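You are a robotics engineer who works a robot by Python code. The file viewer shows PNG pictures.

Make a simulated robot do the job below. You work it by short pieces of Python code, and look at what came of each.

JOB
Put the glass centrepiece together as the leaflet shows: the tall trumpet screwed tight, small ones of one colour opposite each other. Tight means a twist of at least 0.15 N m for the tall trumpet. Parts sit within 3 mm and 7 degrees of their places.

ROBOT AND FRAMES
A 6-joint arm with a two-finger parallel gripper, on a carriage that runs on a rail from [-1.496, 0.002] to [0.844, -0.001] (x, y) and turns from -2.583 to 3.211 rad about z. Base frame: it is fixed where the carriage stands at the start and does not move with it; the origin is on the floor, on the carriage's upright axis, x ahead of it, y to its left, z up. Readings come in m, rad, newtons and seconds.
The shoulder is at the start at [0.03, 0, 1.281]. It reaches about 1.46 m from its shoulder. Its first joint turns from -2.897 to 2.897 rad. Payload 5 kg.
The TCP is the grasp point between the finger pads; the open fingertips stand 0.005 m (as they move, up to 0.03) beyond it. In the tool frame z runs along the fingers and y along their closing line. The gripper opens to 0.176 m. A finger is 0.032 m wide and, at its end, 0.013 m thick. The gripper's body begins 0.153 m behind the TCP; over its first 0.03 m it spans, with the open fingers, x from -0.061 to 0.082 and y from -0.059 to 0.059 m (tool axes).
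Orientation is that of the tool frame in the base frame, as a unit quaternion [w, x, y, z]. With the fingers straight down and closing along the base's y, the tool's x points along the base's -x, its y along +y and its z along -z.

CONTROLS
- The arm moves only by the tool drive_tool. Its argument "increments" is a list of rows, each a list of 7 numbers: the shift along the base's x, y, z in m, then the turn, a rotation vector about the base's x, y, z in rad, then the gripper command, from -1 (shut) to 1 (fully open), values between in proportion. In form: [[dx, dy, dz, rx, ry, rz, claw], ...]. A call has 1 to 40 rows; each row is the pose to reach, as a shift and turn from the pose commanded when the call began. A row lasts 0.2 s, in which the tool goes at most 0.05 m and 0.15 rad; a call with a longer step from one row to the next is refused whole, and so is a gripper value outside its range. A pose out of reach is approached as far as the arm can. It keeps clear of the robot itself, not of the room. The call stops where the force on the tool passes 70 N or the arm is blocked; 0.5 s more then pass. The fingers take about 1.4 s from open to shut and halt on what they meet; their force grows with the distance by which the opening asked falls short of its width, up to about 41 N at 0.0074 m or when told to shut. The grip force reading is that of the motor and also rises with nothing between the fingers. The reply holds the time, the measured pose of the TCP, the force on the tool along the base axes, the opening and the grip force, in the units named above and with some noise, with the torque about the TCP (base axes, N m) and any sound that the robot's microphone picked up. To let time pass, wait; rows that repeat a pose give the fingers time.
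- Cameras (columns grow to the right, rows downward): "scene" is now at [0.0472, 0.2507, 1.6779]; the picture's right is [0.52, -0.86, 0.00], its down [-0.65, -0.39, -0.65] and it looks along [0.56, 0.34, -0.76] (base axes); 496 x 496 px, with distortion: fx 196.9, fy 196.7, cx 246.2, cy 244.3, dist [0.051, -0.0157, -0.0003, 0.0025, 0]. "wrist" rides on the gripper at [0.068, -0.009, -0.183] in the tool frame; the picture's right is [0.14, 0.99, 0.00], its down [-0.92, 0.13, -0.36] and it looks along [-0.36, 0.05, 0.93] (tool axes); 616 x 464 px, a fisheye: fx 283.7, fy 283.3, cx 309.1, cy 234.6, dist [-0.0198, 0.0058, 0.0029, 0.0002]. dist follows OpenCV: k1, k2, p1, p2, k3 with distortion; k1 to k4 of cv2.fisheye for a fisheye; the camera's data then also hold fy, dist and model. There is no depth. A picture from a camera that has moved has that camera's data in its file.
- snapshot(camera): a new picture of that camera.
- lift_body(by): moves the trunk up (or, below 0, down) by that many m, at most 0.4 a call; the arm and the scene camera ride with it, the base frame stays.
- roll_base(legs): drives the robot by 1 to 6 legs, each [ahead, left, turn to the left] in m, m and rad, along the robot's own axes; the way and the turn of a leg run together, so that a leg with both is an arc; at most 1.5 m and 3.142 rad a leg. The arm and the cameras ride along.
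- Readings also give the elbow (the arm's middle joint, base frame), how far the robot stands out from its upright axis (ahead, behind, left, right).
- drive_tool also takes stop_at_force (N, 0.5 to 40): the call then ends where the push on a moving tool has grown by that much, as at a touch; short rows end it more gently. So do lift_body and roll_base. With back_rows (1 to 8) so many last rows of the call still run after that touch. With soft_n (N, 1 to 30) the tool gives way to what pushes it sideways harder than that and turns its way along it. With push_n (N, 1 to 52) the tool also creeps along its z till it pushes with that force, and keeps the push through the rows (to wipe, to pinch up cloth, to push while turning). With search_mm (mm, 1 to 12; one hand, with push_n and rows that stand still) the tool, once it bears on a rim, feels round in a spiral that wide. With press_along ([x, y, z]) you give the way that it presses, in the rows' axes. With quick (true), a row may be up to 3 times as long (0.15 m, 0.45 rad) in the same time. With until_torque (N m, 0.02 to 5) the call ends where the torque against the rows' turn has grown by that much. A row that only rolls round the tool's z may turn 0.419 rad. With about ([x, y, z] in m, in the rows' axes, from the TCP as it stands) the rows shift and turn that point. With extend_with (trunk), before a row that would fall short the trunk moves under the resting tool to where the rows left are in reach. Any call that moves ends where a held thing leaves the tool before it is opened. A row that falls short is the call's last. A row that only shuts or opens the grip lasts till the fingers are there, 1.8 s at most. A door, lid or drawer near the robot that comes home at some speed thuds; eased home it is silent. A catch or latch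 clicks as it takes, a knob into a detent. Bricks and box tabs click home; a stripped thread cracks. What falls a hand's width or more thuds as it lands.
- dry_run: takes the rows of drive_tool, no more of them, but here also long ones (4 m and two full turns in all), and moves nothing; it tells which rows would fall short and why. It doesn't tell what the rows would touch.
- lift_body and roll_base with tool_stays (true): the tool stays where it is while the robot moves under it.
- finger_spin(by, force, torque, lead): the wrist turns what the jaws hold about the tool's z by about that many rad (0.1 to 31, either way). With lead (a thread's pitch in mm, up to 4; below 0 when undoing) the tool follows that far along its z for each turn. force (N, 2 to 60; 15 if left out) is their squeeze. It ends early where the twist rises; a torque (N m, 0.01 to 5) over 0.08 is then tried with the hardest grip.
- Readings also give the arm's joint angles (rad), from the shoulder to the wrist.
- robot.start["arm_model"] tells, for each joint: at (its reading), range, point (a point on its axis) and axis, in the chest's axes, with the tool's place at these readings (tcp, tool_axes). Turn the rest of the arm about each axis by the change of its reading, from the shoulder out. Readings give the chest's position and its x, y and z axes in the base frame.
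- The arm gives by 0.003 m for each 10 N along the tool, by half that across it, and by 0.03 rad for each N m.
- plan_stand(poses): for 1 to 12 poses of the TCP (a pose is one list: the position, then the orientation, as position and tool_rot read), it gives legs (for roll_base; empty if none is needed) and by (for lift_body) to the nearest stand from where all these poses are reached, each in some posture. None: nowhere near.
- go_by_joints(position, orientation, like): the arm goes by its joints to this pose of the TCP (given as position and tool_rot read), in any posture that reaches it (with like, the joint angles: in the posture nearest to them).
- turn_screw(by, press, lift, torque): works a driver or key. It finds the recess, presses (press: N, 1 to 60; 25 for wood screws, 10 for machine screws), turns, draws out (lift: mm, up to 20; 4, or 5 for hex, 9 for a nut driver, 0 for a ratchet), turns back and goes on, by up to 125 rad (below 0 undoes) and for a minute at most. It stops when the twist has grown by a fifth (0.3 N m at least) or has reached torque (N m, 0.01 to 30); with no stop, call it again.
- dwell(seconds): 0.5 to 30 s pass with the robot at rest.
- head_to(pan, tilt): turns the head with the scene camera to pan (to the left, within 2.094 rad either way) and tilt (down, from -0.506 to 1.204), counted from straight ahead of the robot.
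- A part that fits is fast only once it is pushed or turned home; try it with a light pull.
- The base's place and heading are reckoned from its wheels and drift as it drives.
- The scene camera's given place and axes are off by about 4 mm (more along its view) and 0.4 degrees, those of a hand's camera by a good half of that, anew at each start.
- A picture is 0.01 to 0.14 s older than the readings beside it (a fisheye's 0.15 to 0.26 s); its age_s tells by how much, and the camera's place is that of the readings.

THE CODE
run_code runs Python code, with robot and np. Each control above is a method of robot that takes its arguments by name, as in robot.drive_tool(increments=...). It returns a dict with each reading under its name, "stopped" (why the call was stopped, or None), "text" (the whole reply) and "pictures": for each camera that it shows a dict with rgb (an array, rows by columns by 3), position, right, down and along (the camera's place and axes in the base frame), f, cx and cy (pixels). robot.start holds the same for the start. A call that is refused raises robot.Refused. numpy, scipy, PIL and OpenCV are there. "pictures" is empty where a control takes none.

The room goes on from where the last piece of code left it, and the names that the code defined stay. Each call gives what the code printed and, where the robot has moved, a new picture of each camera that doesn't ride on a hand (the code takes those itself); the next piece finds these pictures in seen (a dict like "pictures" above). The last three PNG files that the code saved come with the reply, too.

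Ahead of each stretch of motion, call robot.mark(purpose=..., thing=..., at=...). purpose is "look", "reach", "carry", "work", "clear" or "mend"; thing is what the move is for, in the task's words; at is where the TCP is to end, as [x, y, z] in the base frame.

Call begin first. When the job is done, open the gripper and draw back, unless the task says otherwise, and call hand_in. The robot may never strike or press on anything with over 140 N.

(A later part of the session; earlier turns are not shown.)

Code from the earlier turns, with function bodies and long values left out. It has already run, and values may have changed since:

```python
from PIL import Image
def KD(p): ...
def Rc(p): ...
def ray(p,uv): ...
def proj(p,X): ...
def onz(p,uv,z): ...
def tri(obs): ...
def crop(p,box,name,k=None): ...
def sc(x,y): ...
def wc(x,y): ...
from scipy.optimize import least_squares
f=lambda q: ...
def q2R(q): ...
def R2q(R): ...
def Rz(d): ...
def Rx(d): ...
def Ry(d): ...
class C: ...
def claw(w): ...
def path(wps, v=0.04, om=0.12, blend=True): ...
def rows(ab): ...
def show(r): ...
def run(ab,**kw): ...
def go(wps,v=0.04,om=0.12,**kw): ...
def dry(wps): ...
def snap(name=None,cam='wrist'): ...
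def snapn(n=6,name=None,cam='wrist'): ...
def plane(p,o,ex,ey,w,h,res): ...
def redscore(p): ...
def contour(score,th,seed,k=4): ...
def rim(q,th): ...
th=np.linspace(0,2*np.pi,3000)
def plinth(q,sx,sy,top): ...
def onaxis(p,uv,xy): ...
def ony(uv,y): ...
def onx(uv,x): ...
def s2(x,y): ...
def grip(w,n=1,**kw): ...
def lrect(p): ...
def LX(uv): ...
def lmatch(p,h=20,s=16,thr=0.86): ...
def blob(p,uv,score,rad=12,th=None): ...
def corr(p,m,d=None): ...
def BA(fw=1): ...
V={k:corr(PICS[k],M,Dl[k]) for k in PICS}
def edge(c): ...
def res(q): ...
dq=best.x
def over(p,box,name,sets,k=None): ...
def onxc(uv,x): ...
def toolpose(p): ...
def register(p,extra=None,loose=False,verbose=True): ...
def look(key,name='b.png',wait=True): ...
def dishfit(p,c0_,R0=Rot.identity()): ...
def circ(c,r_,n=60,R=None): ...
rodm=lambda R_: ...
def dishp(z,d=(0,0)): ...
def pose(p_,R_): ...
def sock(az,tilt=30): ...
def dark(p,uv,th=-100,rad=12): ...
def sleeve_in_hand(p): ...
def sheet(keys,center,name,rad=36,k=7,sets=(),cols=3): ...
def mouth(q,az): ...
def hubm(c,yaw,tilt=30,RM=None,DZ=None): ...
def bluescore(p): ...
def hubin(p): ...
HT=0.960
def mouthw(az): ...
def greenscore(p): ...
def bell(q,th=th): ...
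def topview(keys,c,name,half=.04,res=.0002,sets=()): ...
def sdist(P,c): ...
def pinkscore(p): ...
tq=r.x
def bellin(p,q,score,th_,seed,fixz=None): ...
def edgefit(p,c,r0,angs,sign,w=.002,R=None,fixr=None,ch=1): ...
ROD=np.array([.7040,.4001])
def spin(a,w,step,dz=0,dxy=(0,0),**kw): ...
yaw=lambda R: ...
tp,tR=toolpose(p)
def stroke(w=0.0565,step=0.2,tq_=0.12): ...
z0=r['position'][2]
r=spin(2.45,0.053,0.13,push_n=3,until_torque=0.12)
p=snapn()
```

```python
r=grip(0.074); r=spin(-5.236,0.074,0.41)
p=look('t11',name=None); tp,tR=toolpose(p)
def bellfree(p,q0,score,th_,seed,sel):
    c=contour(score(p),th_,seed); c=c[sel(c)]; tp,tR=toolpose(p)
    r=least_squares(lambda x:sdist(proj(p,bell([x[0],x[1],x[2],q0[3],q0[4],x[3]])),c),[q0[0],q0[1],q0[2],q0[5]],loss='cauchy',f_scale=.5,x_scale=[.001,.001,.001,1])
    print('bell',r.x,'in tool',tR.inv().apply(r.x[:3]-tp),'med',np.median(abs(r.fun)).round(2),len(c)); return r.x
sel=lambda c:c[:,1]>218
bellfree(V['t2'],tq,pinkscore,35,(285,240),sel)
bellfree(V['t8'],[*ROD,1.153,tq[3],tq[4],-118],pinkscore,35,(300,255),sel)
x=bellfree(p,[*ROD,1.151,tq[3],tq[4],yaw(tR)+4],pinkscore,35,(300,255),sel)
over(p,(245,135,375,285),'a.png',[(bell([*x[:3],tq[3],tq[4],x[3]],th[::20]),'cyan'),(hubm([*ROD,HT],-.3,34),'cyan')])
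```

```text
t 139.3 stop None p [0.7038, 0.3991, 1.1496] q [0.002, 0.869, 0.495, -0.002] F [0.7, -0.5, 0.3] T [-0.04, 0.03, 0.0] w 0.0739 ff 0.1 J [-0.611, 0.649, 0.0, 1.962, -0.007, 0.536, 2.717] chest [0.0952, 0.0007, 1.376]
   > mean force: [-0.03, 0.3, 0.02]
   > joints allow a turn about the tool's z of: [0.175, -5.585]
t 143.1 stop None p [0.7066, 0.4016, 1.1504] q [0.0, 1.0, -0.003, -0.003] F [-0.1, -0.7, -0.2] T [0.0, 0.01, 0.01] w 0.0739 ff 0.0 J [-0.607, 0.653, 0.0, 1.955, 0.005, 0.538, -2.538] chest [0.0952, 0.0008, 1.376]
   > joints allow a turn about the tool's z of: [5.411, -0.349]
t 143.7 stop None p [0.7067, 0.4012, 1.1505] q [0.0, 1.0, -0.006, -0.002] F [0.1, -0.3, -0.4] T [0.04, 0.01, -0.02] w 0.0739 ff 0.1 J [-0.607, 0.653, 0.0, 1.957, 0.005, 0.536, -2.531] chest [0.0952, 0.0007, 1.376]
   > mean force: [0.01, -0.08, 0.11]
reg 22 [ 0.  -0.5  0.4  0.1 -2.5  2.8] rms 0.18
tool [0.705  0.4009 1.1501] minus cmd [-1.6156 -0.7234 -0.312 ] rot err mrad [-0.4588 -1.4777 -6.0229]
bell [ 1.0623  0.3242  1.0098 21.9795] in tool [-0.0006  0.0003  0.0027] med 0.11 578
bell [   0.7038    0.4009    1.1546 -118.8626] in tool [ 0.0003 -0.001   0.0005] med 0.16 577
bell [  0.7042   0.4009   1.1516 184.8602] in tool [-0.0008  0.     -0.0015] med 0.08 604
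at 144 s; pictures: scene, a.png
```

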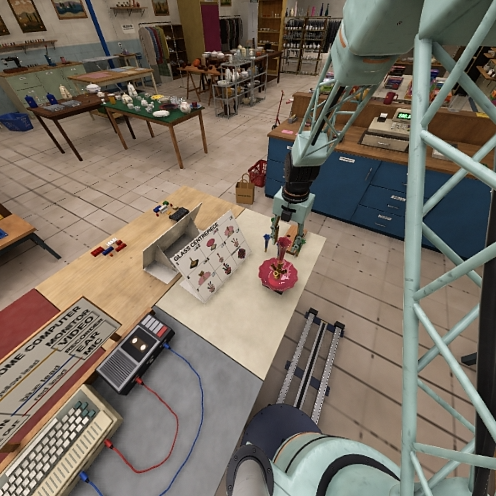

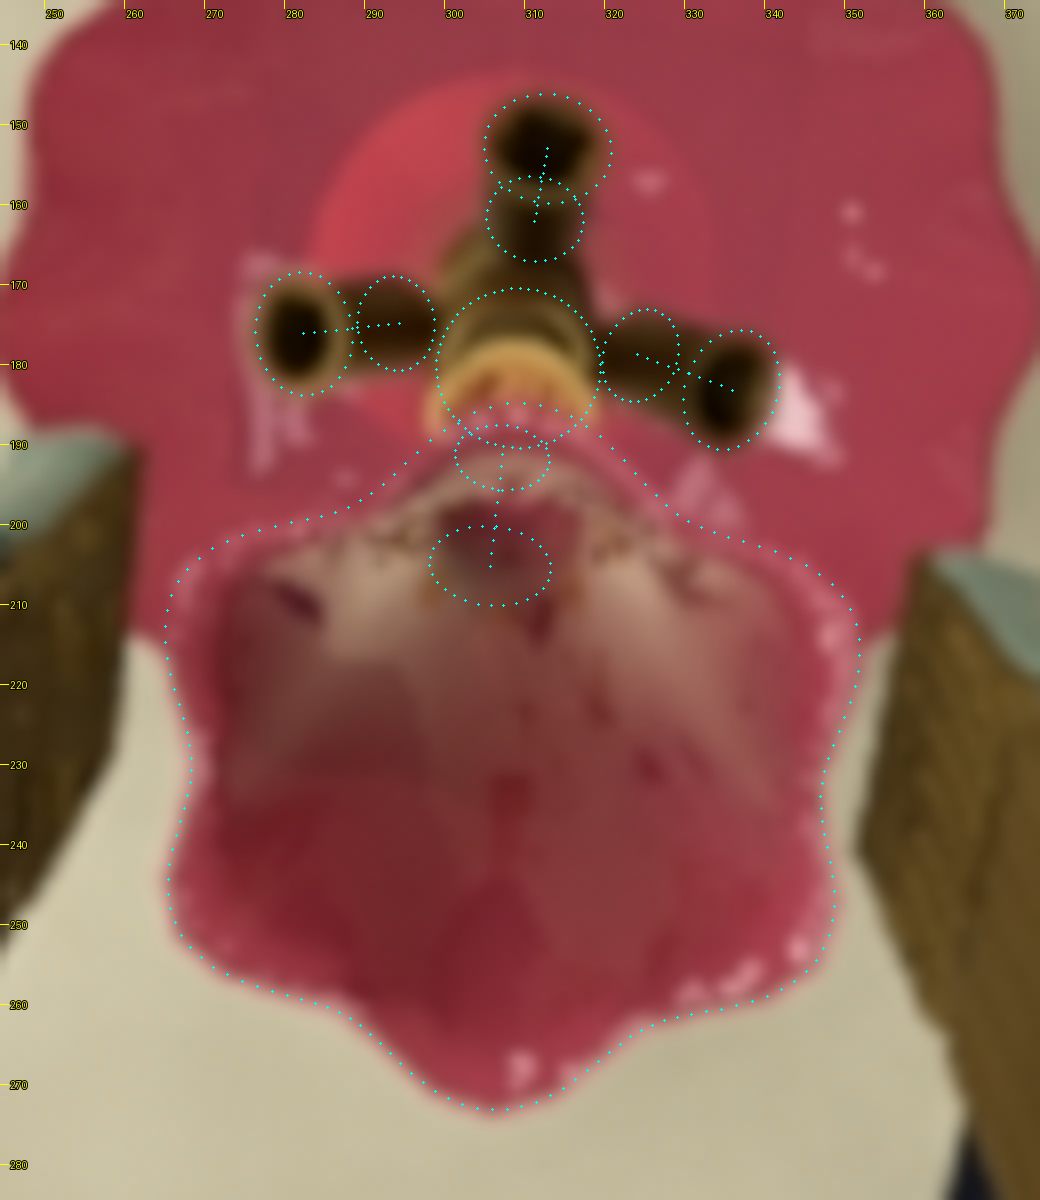

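```python
pp=C.p+[-.0008,0,.003]
r=run([(pp,C.R,0.064),(pp,C.R,0.053)]); z0=r['position'][2]
r=spin(5.2,0.053,0.13,push_n=3,until_torque=0.12); print('dz',r['position'][2]-z0)
p=snapn(); crop(p,(245,135,375,285),'a.png')
```

```text
t 144.5 stop None p [0.7054, 0.4011, 1.1498] q [-0.001, 1.0, -0.006, -0.001] F [3.1, -2.4, 0.2] T [-0.09, 0.01, 0.03] w 0.0597 ff 28.0 J [-0.607, 0.649, 0.0, 1.957, 0.007, 0.538, -2.531] chest [0.0953, 0.0005, 1.376]
   > joints allow a turn about the tool's z of: [5.411, -0.349]
t 152.9 stop None p [0.7049, 0.4016, 1.1508] q [0.001, 0.861, 0.509, -0.004] F [-0.3, 0.2, 2.2] T [0.09, 0.11, 0.02] w 0.0597 ff 24.5 J [-0.611, 0.651, 0.0, 1.953, -0.002, 0.545, 2.679] chest [0.0952, 0.0006, 1.376]
   > joints allow a turn about the tool's z of: [0.349, -5.585]
dz 0.001000000000000112
at 153 s; pictures: scene, a.png
```

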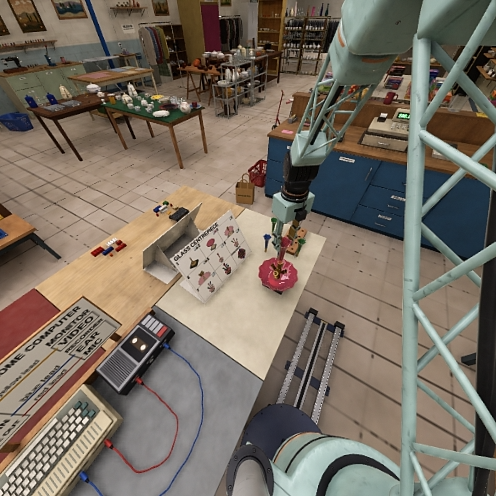

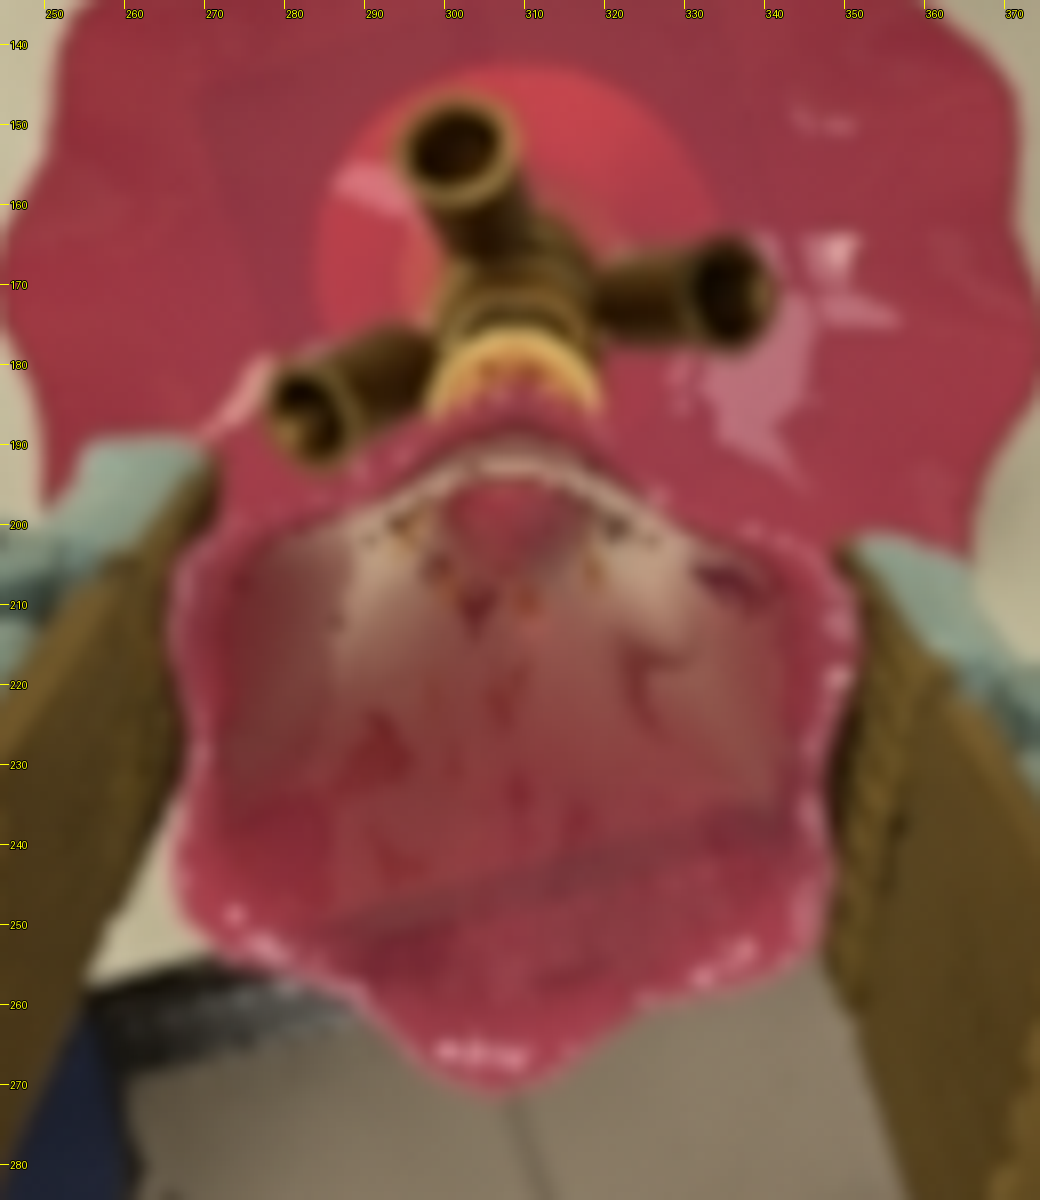

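```python
r=grip(0.074); r=spin(-5.236,0.074,0.41)
p=look('t12',name=None); tp,tR=toolpose(p)
x=bellfree(p,[*ROD,1.151,tq[3],tq[4],yaw(tR)+4],pinkscore,35,(300,255),sel)
over(p,(245,135,375,285),'a.png',[(bell([*x[:3],tq[3],tq[4],x[3]],th[::20]),'cyan'),(hubm([*ROD,HT],-.3,34),'cyan')])
```

```text
t 153.7 stop None p [0.704, 0.4021, 1.1508] q [0.001, 0.861, 0.509, -0.004] F [1.1, 0.0, -0.4] T [0.01, 0.03, 0.02] w 0.0736 ff 0.1 J [-0.611, 0.653, 0.0, 1.953, -0.002, 0.541, 2.679] chest [0.0952, 0.0007, 1.376]
   > mean force: [-0.12, 0.2, 0.96]
   > joints allow a turn about the tool's z of: [0.349, -5.585]
t 157.5 stop None p [0.7045, 0.4017, 1.1511] q [0.001, 1.0, 0.015, -0.004] F [0.5, 0.5, 0.4] T [-0.03, -0.06, 0.02] w 0.0736 ff 0.1 J [-0.609, 0.653, 0.0, 1.953, 0.003, 0.545, -2.571] chest [0.0951, 0.0006, 1.376]
   > joints allow a turn about the tool's z of: [5.585, -0.349]
t 158.1 stop None p [0.7045, 0.4019, 1.1509] q [0.001, 1.0, 0.013, -0.003] F [0.0, -0.4, 0.4] T [0.01, 0.04, 0.0] w 0.0736 ff 0.0 J [-0.609, 0.653, 0.0, 1.953, 0.005, 0.543, -2.566] chest [0.0952, 0.0007, 1.376]
   > mean force: [-0.01, -0.02, -0.05]
reg 23 [-0.2  0.4  0.1  0.9 -1.6  1.4] rms 0.14
tool [0.7045 0.4014 1.1506] minus cmd [ 0.0174 -0.3276 -0.5147] rot err mrad [-0.8202 -0.546  -5.4535]
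bell [   0.7045    0.4009    1.1509 -173.3127] in tool [ 0.      0.0005 -0.0003] med 0.1 591
at 158 s; pictures: scene, a.png
```

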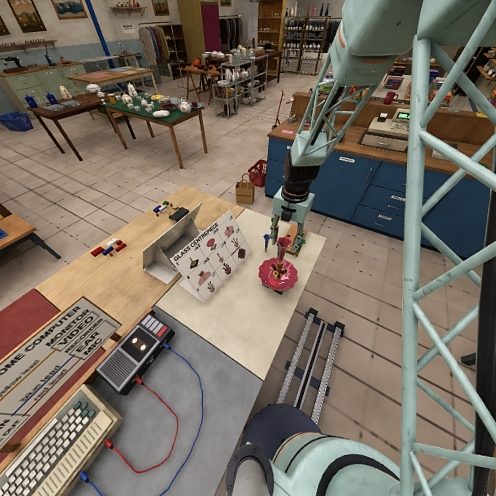

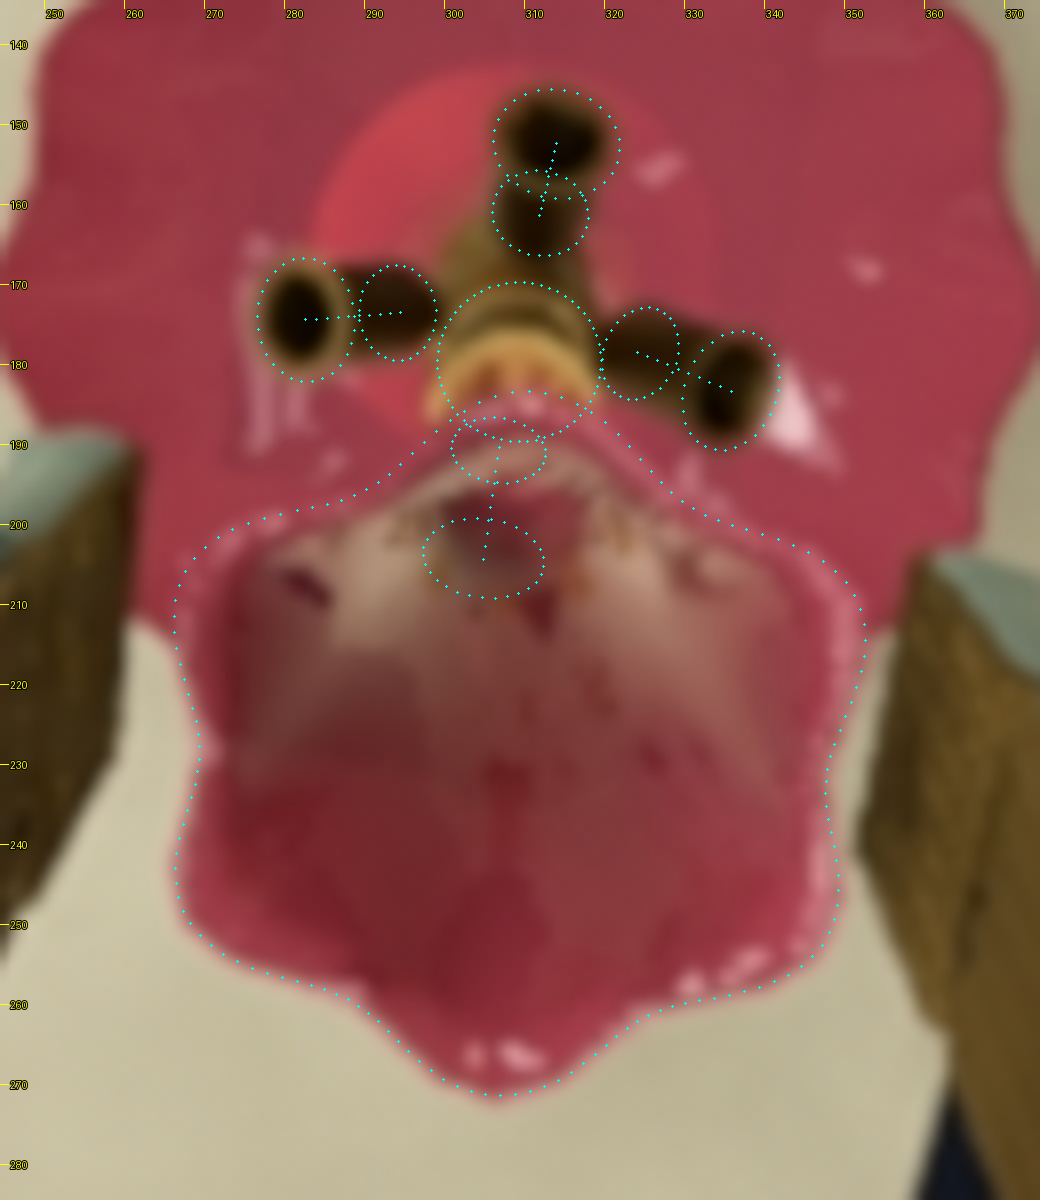

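```python
r=grip(0.0535); z0=r['position'][2]
r=spin(5.2,0.0535,0.13,push_n=3,until_torque=0.12); print('dz',r['position'][2]-z0)
p=snapn(); crop(p,(245,135,375,285),'a.png')
```

```text
t 159.4 stop None p [0.706, 0.401, 1.1489] q [0.001, 1.0, 0.013, -0.003] F [0.6, 0.4, 0.2] T [0.08, 0.0, 0.06] w 0.0602 ff 24.0 J [-0.607, 0.653, 0.0, 1.955, 0.007, 0.541, -2.567] chest [0.0952, 0.0007, 1.376]
   > mean force: [0.03, -0.96, -0.12]
   > joints allow a turn about the tool's z of: [5.585, -0.349]
t 161.2 stop stopped in row 5: the torque grew by the amount asked; the commanded pose is now the measured one p [0.7059, 0.4006, 1.1489] q [0.001, 0.974, -0.224, -0.003] F [-0.1, -0.6, 0.6] T [0.0, -0.03, -0.09] w 0.0602 ff 24.2 J [-0.606, 0.651, 0.0, 1.957, 0.01, 0.538, -2.096] chest [0.0952, 0.0006, 1.3759]
   > joints allow a turn about the tool's z of: [5.061, -0.873]
   > stopped in row 5: the torque grew by the amount asked; the commanded pose is now the measured one
dz 0.0
at 161 s; pictures: scene, a.png
```

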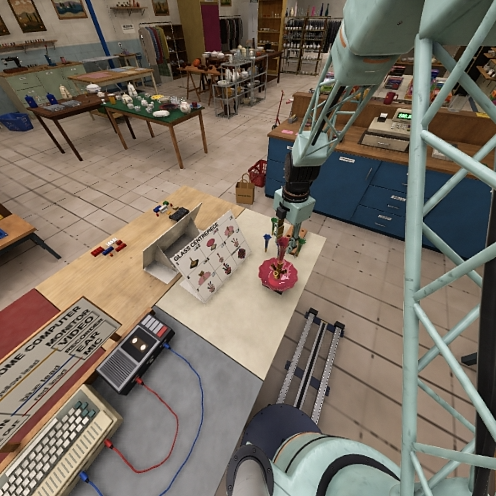

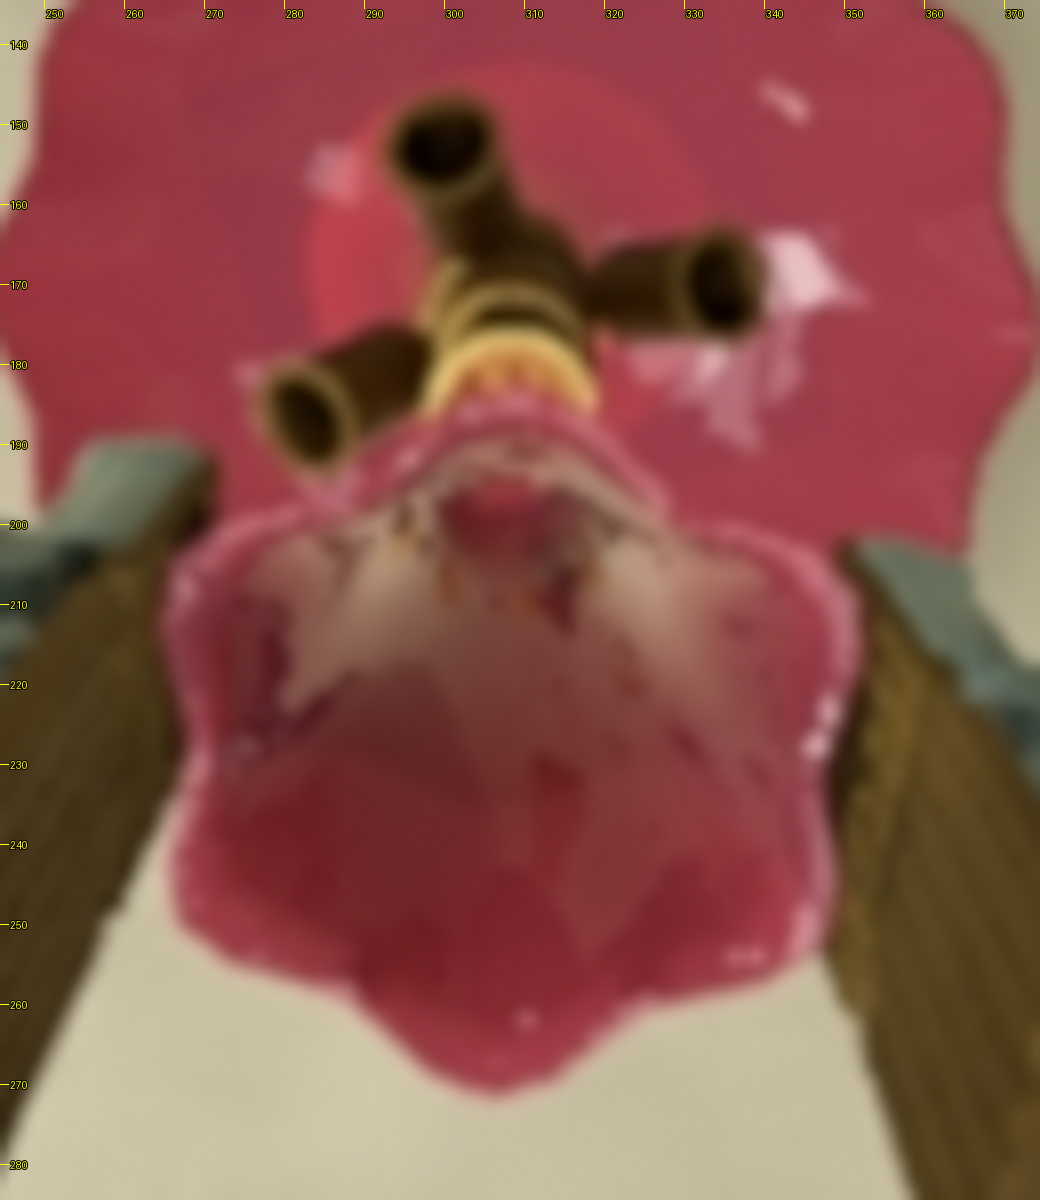

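```python
for i in range(12):
    r=robot.drive_tool(increments=[[0,0,0,0,0,-.0125,claw(C.w)],[0,0,0,0,0,-.025,claw(C.w)]])
    print(i,r['joint angles'][6],r['wrist_torque'],r['force'],r['width'],r['finger_force'],r['stopped'],[l for l in r['text'].split('\n') if 'sound' in l or 'heard' in l])
    if r['wrist_torque'][2]>=0.22 or r['stopped']: break
C.p=np.array(r['position']);C.R=q2R(r['tool_rot'])
p=look('t13',name=None); tp,tR=toolpose(p); print(yaw(tR))
over(p,(245,135,375,285),'a.png',[(bell([*x[:3],tq[3],tq[4],yaw(tR)+5.3],th[::20]),'cyan'),(hubm([*ROD,HT],-.3,34),'cyan')])
```

```text
0 -2.086 [-0.04, 0.02, 0.18] [0.4, -0.4, -0.1] 0.0602 24.7 None []
1 -2.058 [0.03, -0.01, 0.19] [-0.4, 0.5, 0.1] 0.0602 24.3 None []
2 -2.035 [0.0, 0.04, 0.22] [-0.1, 0.0, -0.7] 0.0602 24.3 None []
t 163.5 stop None p [0.7059, 0.4006, 1.1489] q [0.0, 0.967, -0.256, -0.003] F [0.4, 0.7, -0.2] T [-0.03, -0.06, 0.11] w 0.0602 ff 24.6 J [-0.606, 0.651, 0.0, 1.957, 0.012, 0.538, -2.032] chest [0.0952, 0.0007, 1.376]
   > mean force: [-0.11, -0.33, -0.21]
reg 10 [-0.   0.   0.1  0.2 -1.2  0.7] rms 0.17
tool [0.7042 0.4006 1.1501] minus cmd [-1.7025 -0.0064  1.2144] rot err mrad [ 1.2649  1.5567 -2.3891]
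150.31679807423487
at 163 s; pictures: scene, a.png
```

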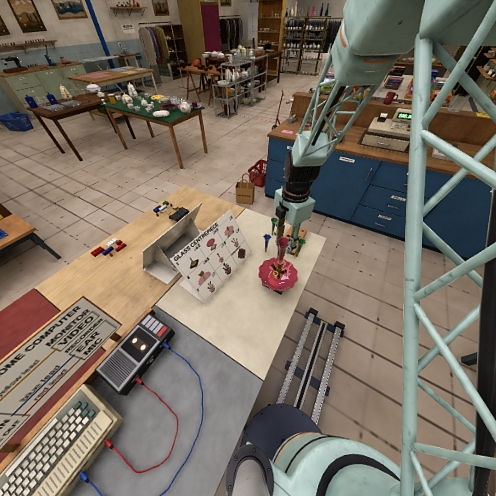

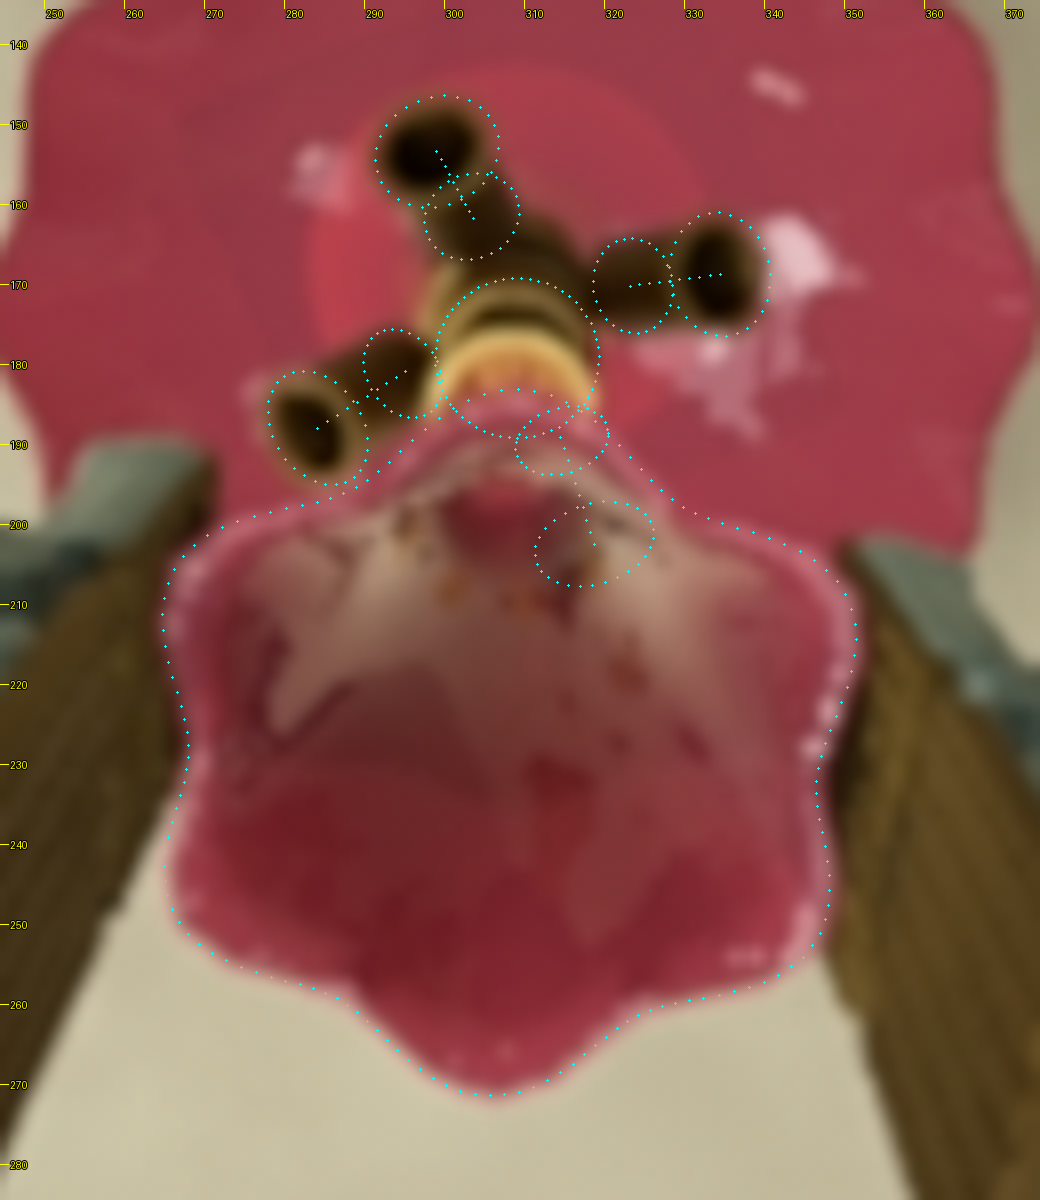

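```python
for i in range(3):
    r=robot.drive_tool(increments=[[0,0,0,0,0,-.0135,claw(C.w)],[0,0,0,0,0,-.027,claw(C.w)]])
    print(i,r['joint angles'][6],r['wrist_torque'],r['force'],r['width'],r['finger_force'],r['stopped'])
    if r['wrist_torque'][2]>=0.30 or r['stopped']: break
show(r)
C.p=np.array(r['position']);C.R=q2R(r['tool_rot'])
# small trumpets: refine from all views
def fitbell(views,q0,score,th_,rmin=.017):
    cs_=[]
    for k in views:
        p=V[k]; c=contour(score(p),th_,proj(p,q0[:3])); X=onz(p,c,q0[2]); d=X[:,:2]-q0[:2]; rr_=np.linalg.norm(d,axis=1)
        cam=p['position'][:2]-q0[:2]; cam/=np.linalg.norm(cam)
        cs_.append(c[(rr_>rmin)&(rr_<.027)&((d@cam)/rr_<.6)])
    r=least_squares(lambda q:np.concatenate([sdist(proj(V[k],bell(q)),c) for k,c in zip(views,cs_)]),q0,loss='cauchy',f_scale=.5,x_scale=[.001]*5+[1]); print(r.x,np.median(abs(r.fun)).round(2),[len(c) for c in cs_]); return r.x
BQ={}
BQ['g2']=fitbell(['s1','s3','m1','t1','t7','t10','t4'],np.array([.9338,.3672,.952,.0215,.002,28]),greenscore,8)
BQ['g1']=fitbell(['s1','m1','t1','t7','t10','h1'],np.array([1.019,.574,.952,.0215,.002,28]),greenscore,8)
BQ['b2']=fitbell(['s1','t1','t7','t10','h1','t4'],np.array([.8505,.457,.952,.0215,.002,53.5]),bluescore,8)
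BQ['b1']=fitbell(['s1','t1','t7','t10','t4'],np.array([.8672,.547,.952,.0215,.002,53.5]),bluescore,8)
```

```text
0 -2.005 [0.0, 0.01, 0.2] [-0.2, -1.4, 0.3] 0.0602 24.5 None
1 -1.977 [0.02, 0.03, 0.22] [-0.4, -0.4, 0.0] 0.0602 24.4 None
2 -1.957 [0.0, -0.05, 0.22] [0.0, -0.9, 0.3] 0.0602 24.6 None
t 165.4 stop None p [0.7058, 0.4005, 1.1489] q [0.0, 0.956, -0.293, -0.004] F [0.0, -0.9, 0.3] T [0.0, -0.05, 0.22] w 0.0602 ff 24.6 J [-0.606, 0.651, 0.0, 1.958, 0.012, 0.536, -1.957] chest [0.0953, 0.0007, 1.3759]
   > joints allow a turn about the tool's z of: [4.887, -1.047]
[ 0.9338  0.3669  0.9517  0.022   0.002  26.2863] 0.23 [450, 806, 260, 350, 219, 218, 232]
[ 1.018   0.5738  0.9531  0.0218  0.0017 27.4227] 0.24 [245, 189, 215, 191, 191, 239]
[ 0.8502  0.457   0.952   0.0218  0.002  51.9416] 0.25 [349, 256, 261, 260, 438, 247]
[ 0.8666  0.5466  0.9533  0.0214  0.0018 48.7514] 0.14 [277, 223, 242, 243, 228]
at 165 s; pictures: scene
```

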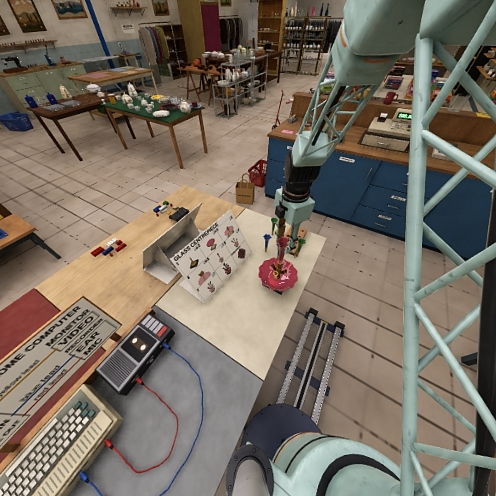

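```python
p=look('t14',name=None); tp,tR=toolpose(p); print(yaw(tR))
def hubyaw(p,azs):
    o=[]
    for az in azs:
        c,a=dark(p,proj(p,mouthw(az)),-75,rad=9); o.append(onz(p,c,HT-.0085)[:2])
    return np.array(o)
def dishyaw(p,q0):
    c=contour(redscore(p),38,(270,150)); c=c[c[:,1]<180]
    r=least_squares(lambda x:sdist(proj(p,rim([x[0],x[1],x[2],dq[3],dq[4],0,np.radians(x[3])],th)),c),q0,loss='cauchy',x_scale=[.001]*3+[1]); return r.x,np.median(abs(r.fun)).round(2)
for k in('t4','t7','t12','t13','t14'): print(k,dishyaw(V[k],[*ROD,.905,24]))
over(p,(245,135,375,285),'a.png',[(bell([*x[:3],tq[3],tq[4],yaw(tR)+5.3],th[::20]),'cyan'),(hubm([*ROD,HT],-.3,34),'cyan')])
```

```text
t 165.9 stop None p [0.7058, 0.4005, 1.1489] q [-0.001, 0.955, -0.295, -0.003] F [-0.3, -0.7, -0.6] T [0.0, -0.05, 0.16] w 0.0602 ff 24.5 J [-0.606, 0.651, 0.0, 1.958, 0.012, 0.536, -1.953] chest [0.0953, 0.0007, 1.376]
   > mean force: [-0.14, 0.0, -0.07]
reg 10 [-0.7  0.3  0.3  0.8 -0.4  2. ] rms 0.17
tool [0.7039 0.4007 1.1503] minus cmd [-1.9005  0.166   1.4377] rot err mrad [ 0.2596 -0.0804 -4.2214]
145.67813100709512
t4 (array([ 0.705 ,  0.4001,  0.9054, 24.145 ]), np.float64(0.07))
t7 (array([ 0.7045,  0.4003,  0.9046, 23.9854]), np.float64(0.08))
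t12 (array([ 0.7052,  0.4007,  0.9053, 23.8618]), np.float64(0.07))
t13 (array([ 0.7049,  0.4008,  0.9051, 23.7905]), np.float64(0.08))
t14 (array([ 0.7045,  0.4007,  0.9058, 23.7725]), np.float64(0.08))
at 166 s; pictures: scene, a.png
```

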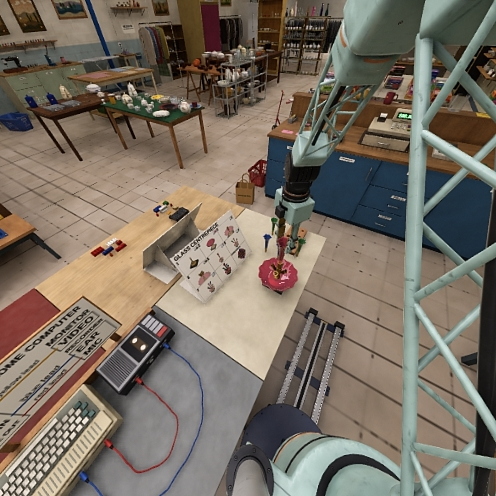

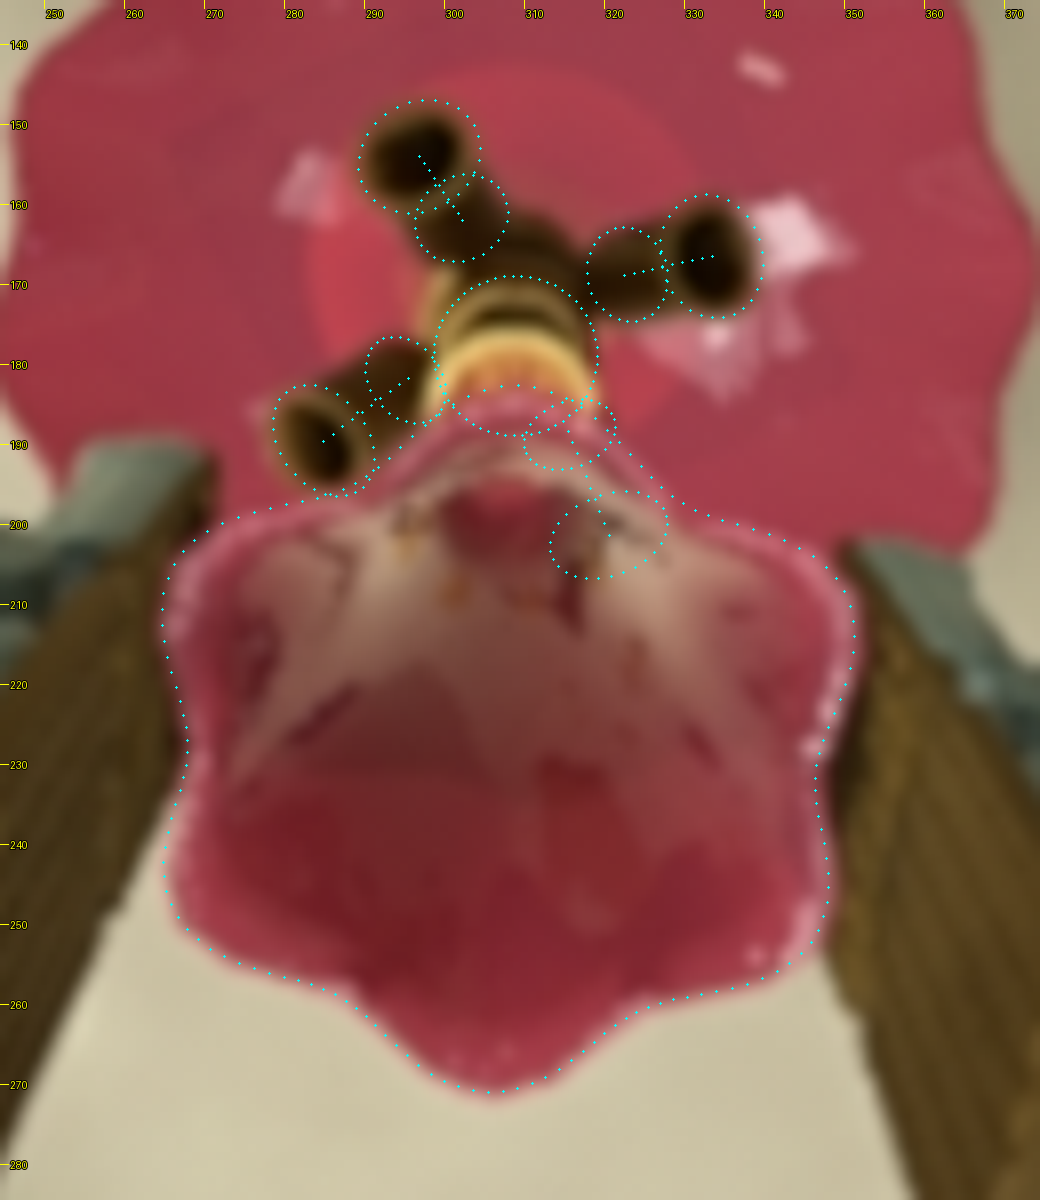

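```python
r=spin(0.15,C.w,0.015,until_torque=0.2)
# socket tilt from the hub pictures: fit the mouth rings
def ringfit(views):
    data=[]
    for k,c,azs in views:
        p=V[k]; g=p['rgb'].astype(float)
        for az in azs:
            m=np.array(c)+[.0365*np.cos(np.radians(az)),.0365*np.sin(np.radians(az)),-.0077]
            data.append((k,az,m))
    return data
for tl_ in(30,34,38):
    over(V['h2'],(235,155,380,290),f'/tmp/k{tl_}.jpg',[(hubm([.7551,.554,.8557],.15,tl_),'cyan')],5)
    over(V['W1'],(108,270,180,342),f'/tmp/l{tl_}.jpg',[(hubm([.7542,.5533,.8557],.15,tl_),'cyan')],10)
im=Image.new('RGB',(725*3,675+720))
for i,tl_ in enumerate((30,34,38)): im.paste(Image.open(f'/tmp/k{tl_}.jpg'),(725*i,0)); im.paste(Image.open(f'/tmp/l{tl_}.jpg'),(725*i,675))
im.save('a.png')
crop(V['h2'],(130,55,220,225),'b.png')
```

```text
t 169.4 stop None p [0.7056, 0.4006, 1.1488] q [-0.001, 0.932, -0.363, -0.004] F [1.3, -0.9, -0.5] T [-0.02, 0.0, 0.39] w 0.0602 ff 23.8 J [-0.606, 0.651, 0.0, 1.958, 0.012, 0.534, -1.808] chest [0.0952, 0.0006, 1.376]
   > joints allow a turn about the tool's z of: [4.712, -1.222]
at 169 s; pictures: scene, b.png
```

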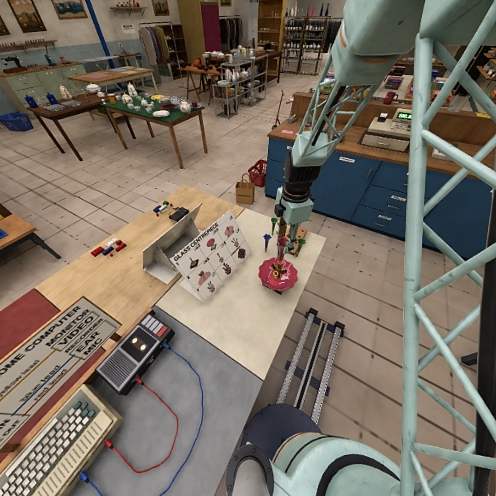

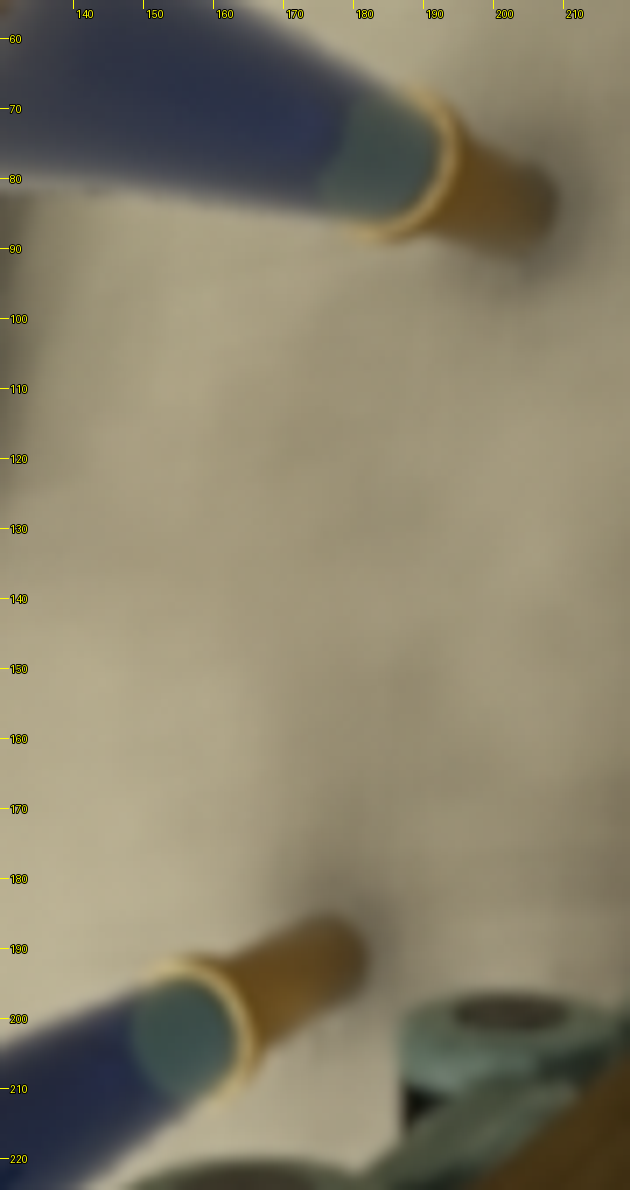

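View /workdir/runs/start0/a.png

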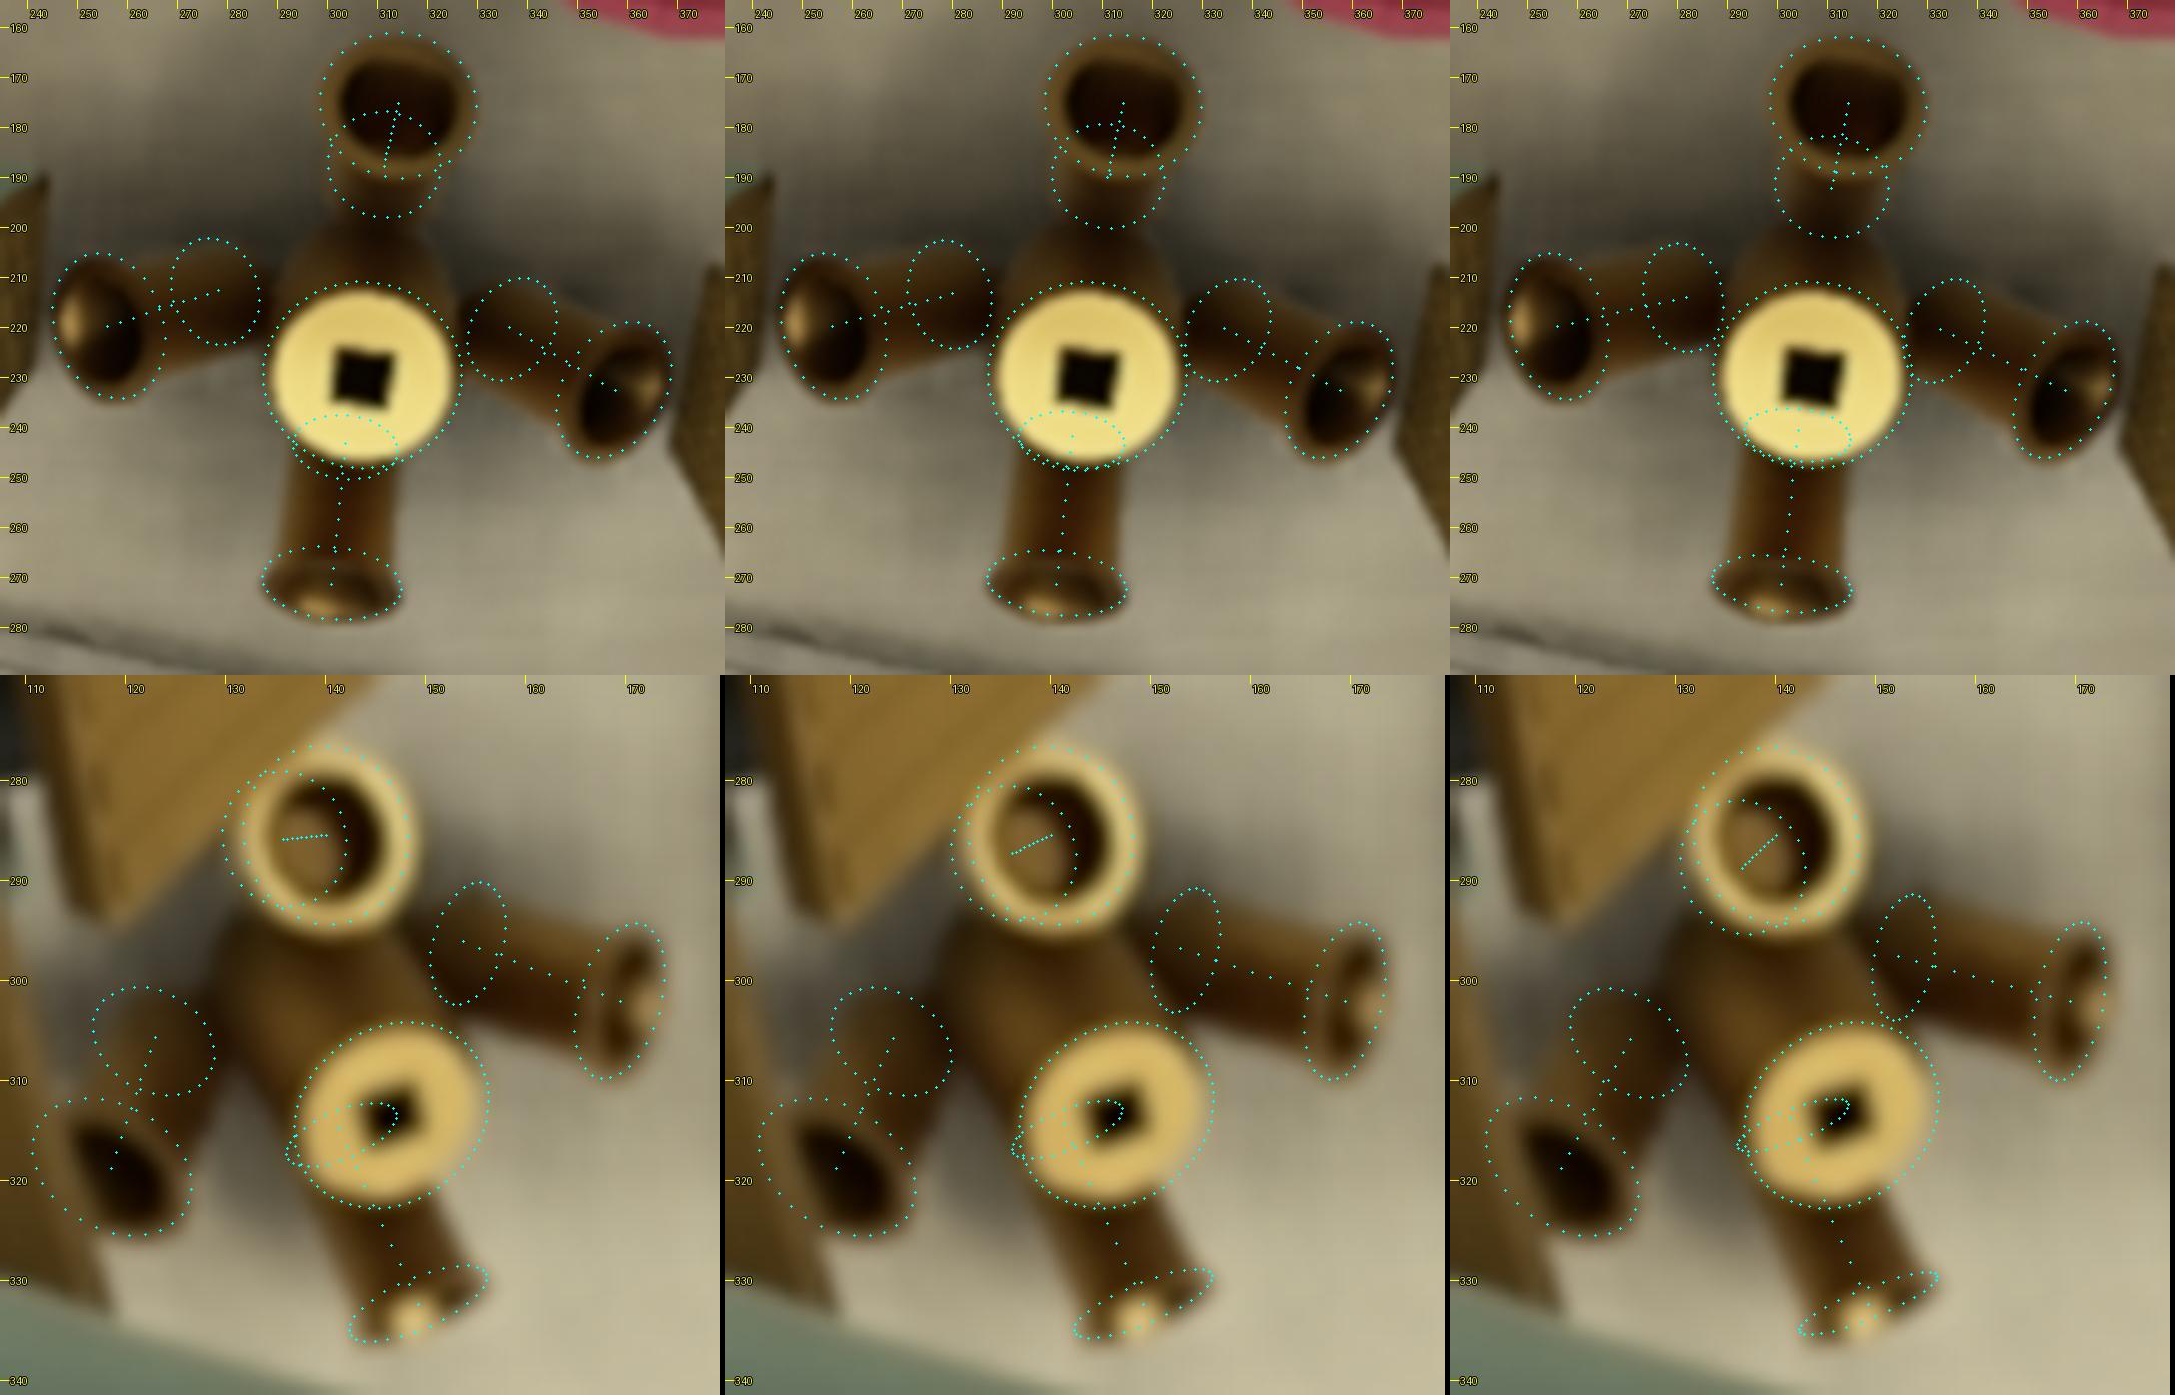

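```python
robot.mark(purpose='clear',thing='tall trumpet',at=[*ROD,1.22])
r=grip(0.076)
p=look('t15',name=None,wait=False); print(dishyaw(p,[*ROD,.905,24]))
# socket floor seen in W1 gives the axis
m=np.array([.7542-.0365,.5533,.848]); print(proj(V['W1'],m))
for tl_ in(30,32,34,36,38): print(tl_,proj(V['W1'],m-sock(180,tl_).apply([0,0,.022]))-proj(V['W1'],m))
def side(p,c,az,w,h,res=.0001):
    ex=np.array([np.cos(np.radians(az)),np.sin(np.radians(az)),0]); return plane(p,np.array(c)-ex*w/2+[0,0,h],ex,[0,0,-1],w,h,res)
ims=[]
for k,n_ in(('d6','g2'),('d4','g1'),('d6','b2')):
    c=np.array([*BQ[n_][:2],.81]); d=c-V[k]['position']; ims.append(side(V[k],c,np.degrees(np.arctan2(d[1],d[0]))-90,.06,.16,.0002))
Image.fromarray(np.hstack(ims)).save('c.png')
```

```text
t 169.9 stop None p [0.7057, 0.4006, 1.1489] q [-0.001, 0.93, -0.367, -0.003] F [0.1, -0.4, 0.8] T [0.04, 0.0, 0.0] w 0.0761 ff 0.0 J [-0.606, 0.651, 0.0, 1.958, 0.012, 0.534, -1.799] chest [0.0952, 0.0007, 1.376]
   > mean force: [-0.38, -0.42, -0.38]
   > joints allow a turn about the tool's z of: [4.712, -1.222]
reg 6 [-1.   0.2  0.5  0.5 -2.4  4.8] rms 0.11
tool [0.7034 0.4015 1.15  ] minus cmd [-2.2477  0.9206  1.1687] rot err mrad [-2.0549 -1.6866 -5.3069]
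(array([ 0.7044,  0.4013,  0.9057, 23.5386]), np.float64(0.07))
[140.1844 285.5072]
30 [-3.5381  0.3701]
32 [-3.3683  0.9674]
34 [-3.1941  1.5635]
36 [-3.0157  2.1577]
38 [-2.8332  2.7495]
at 170 s; pictures: scene, c.png
```

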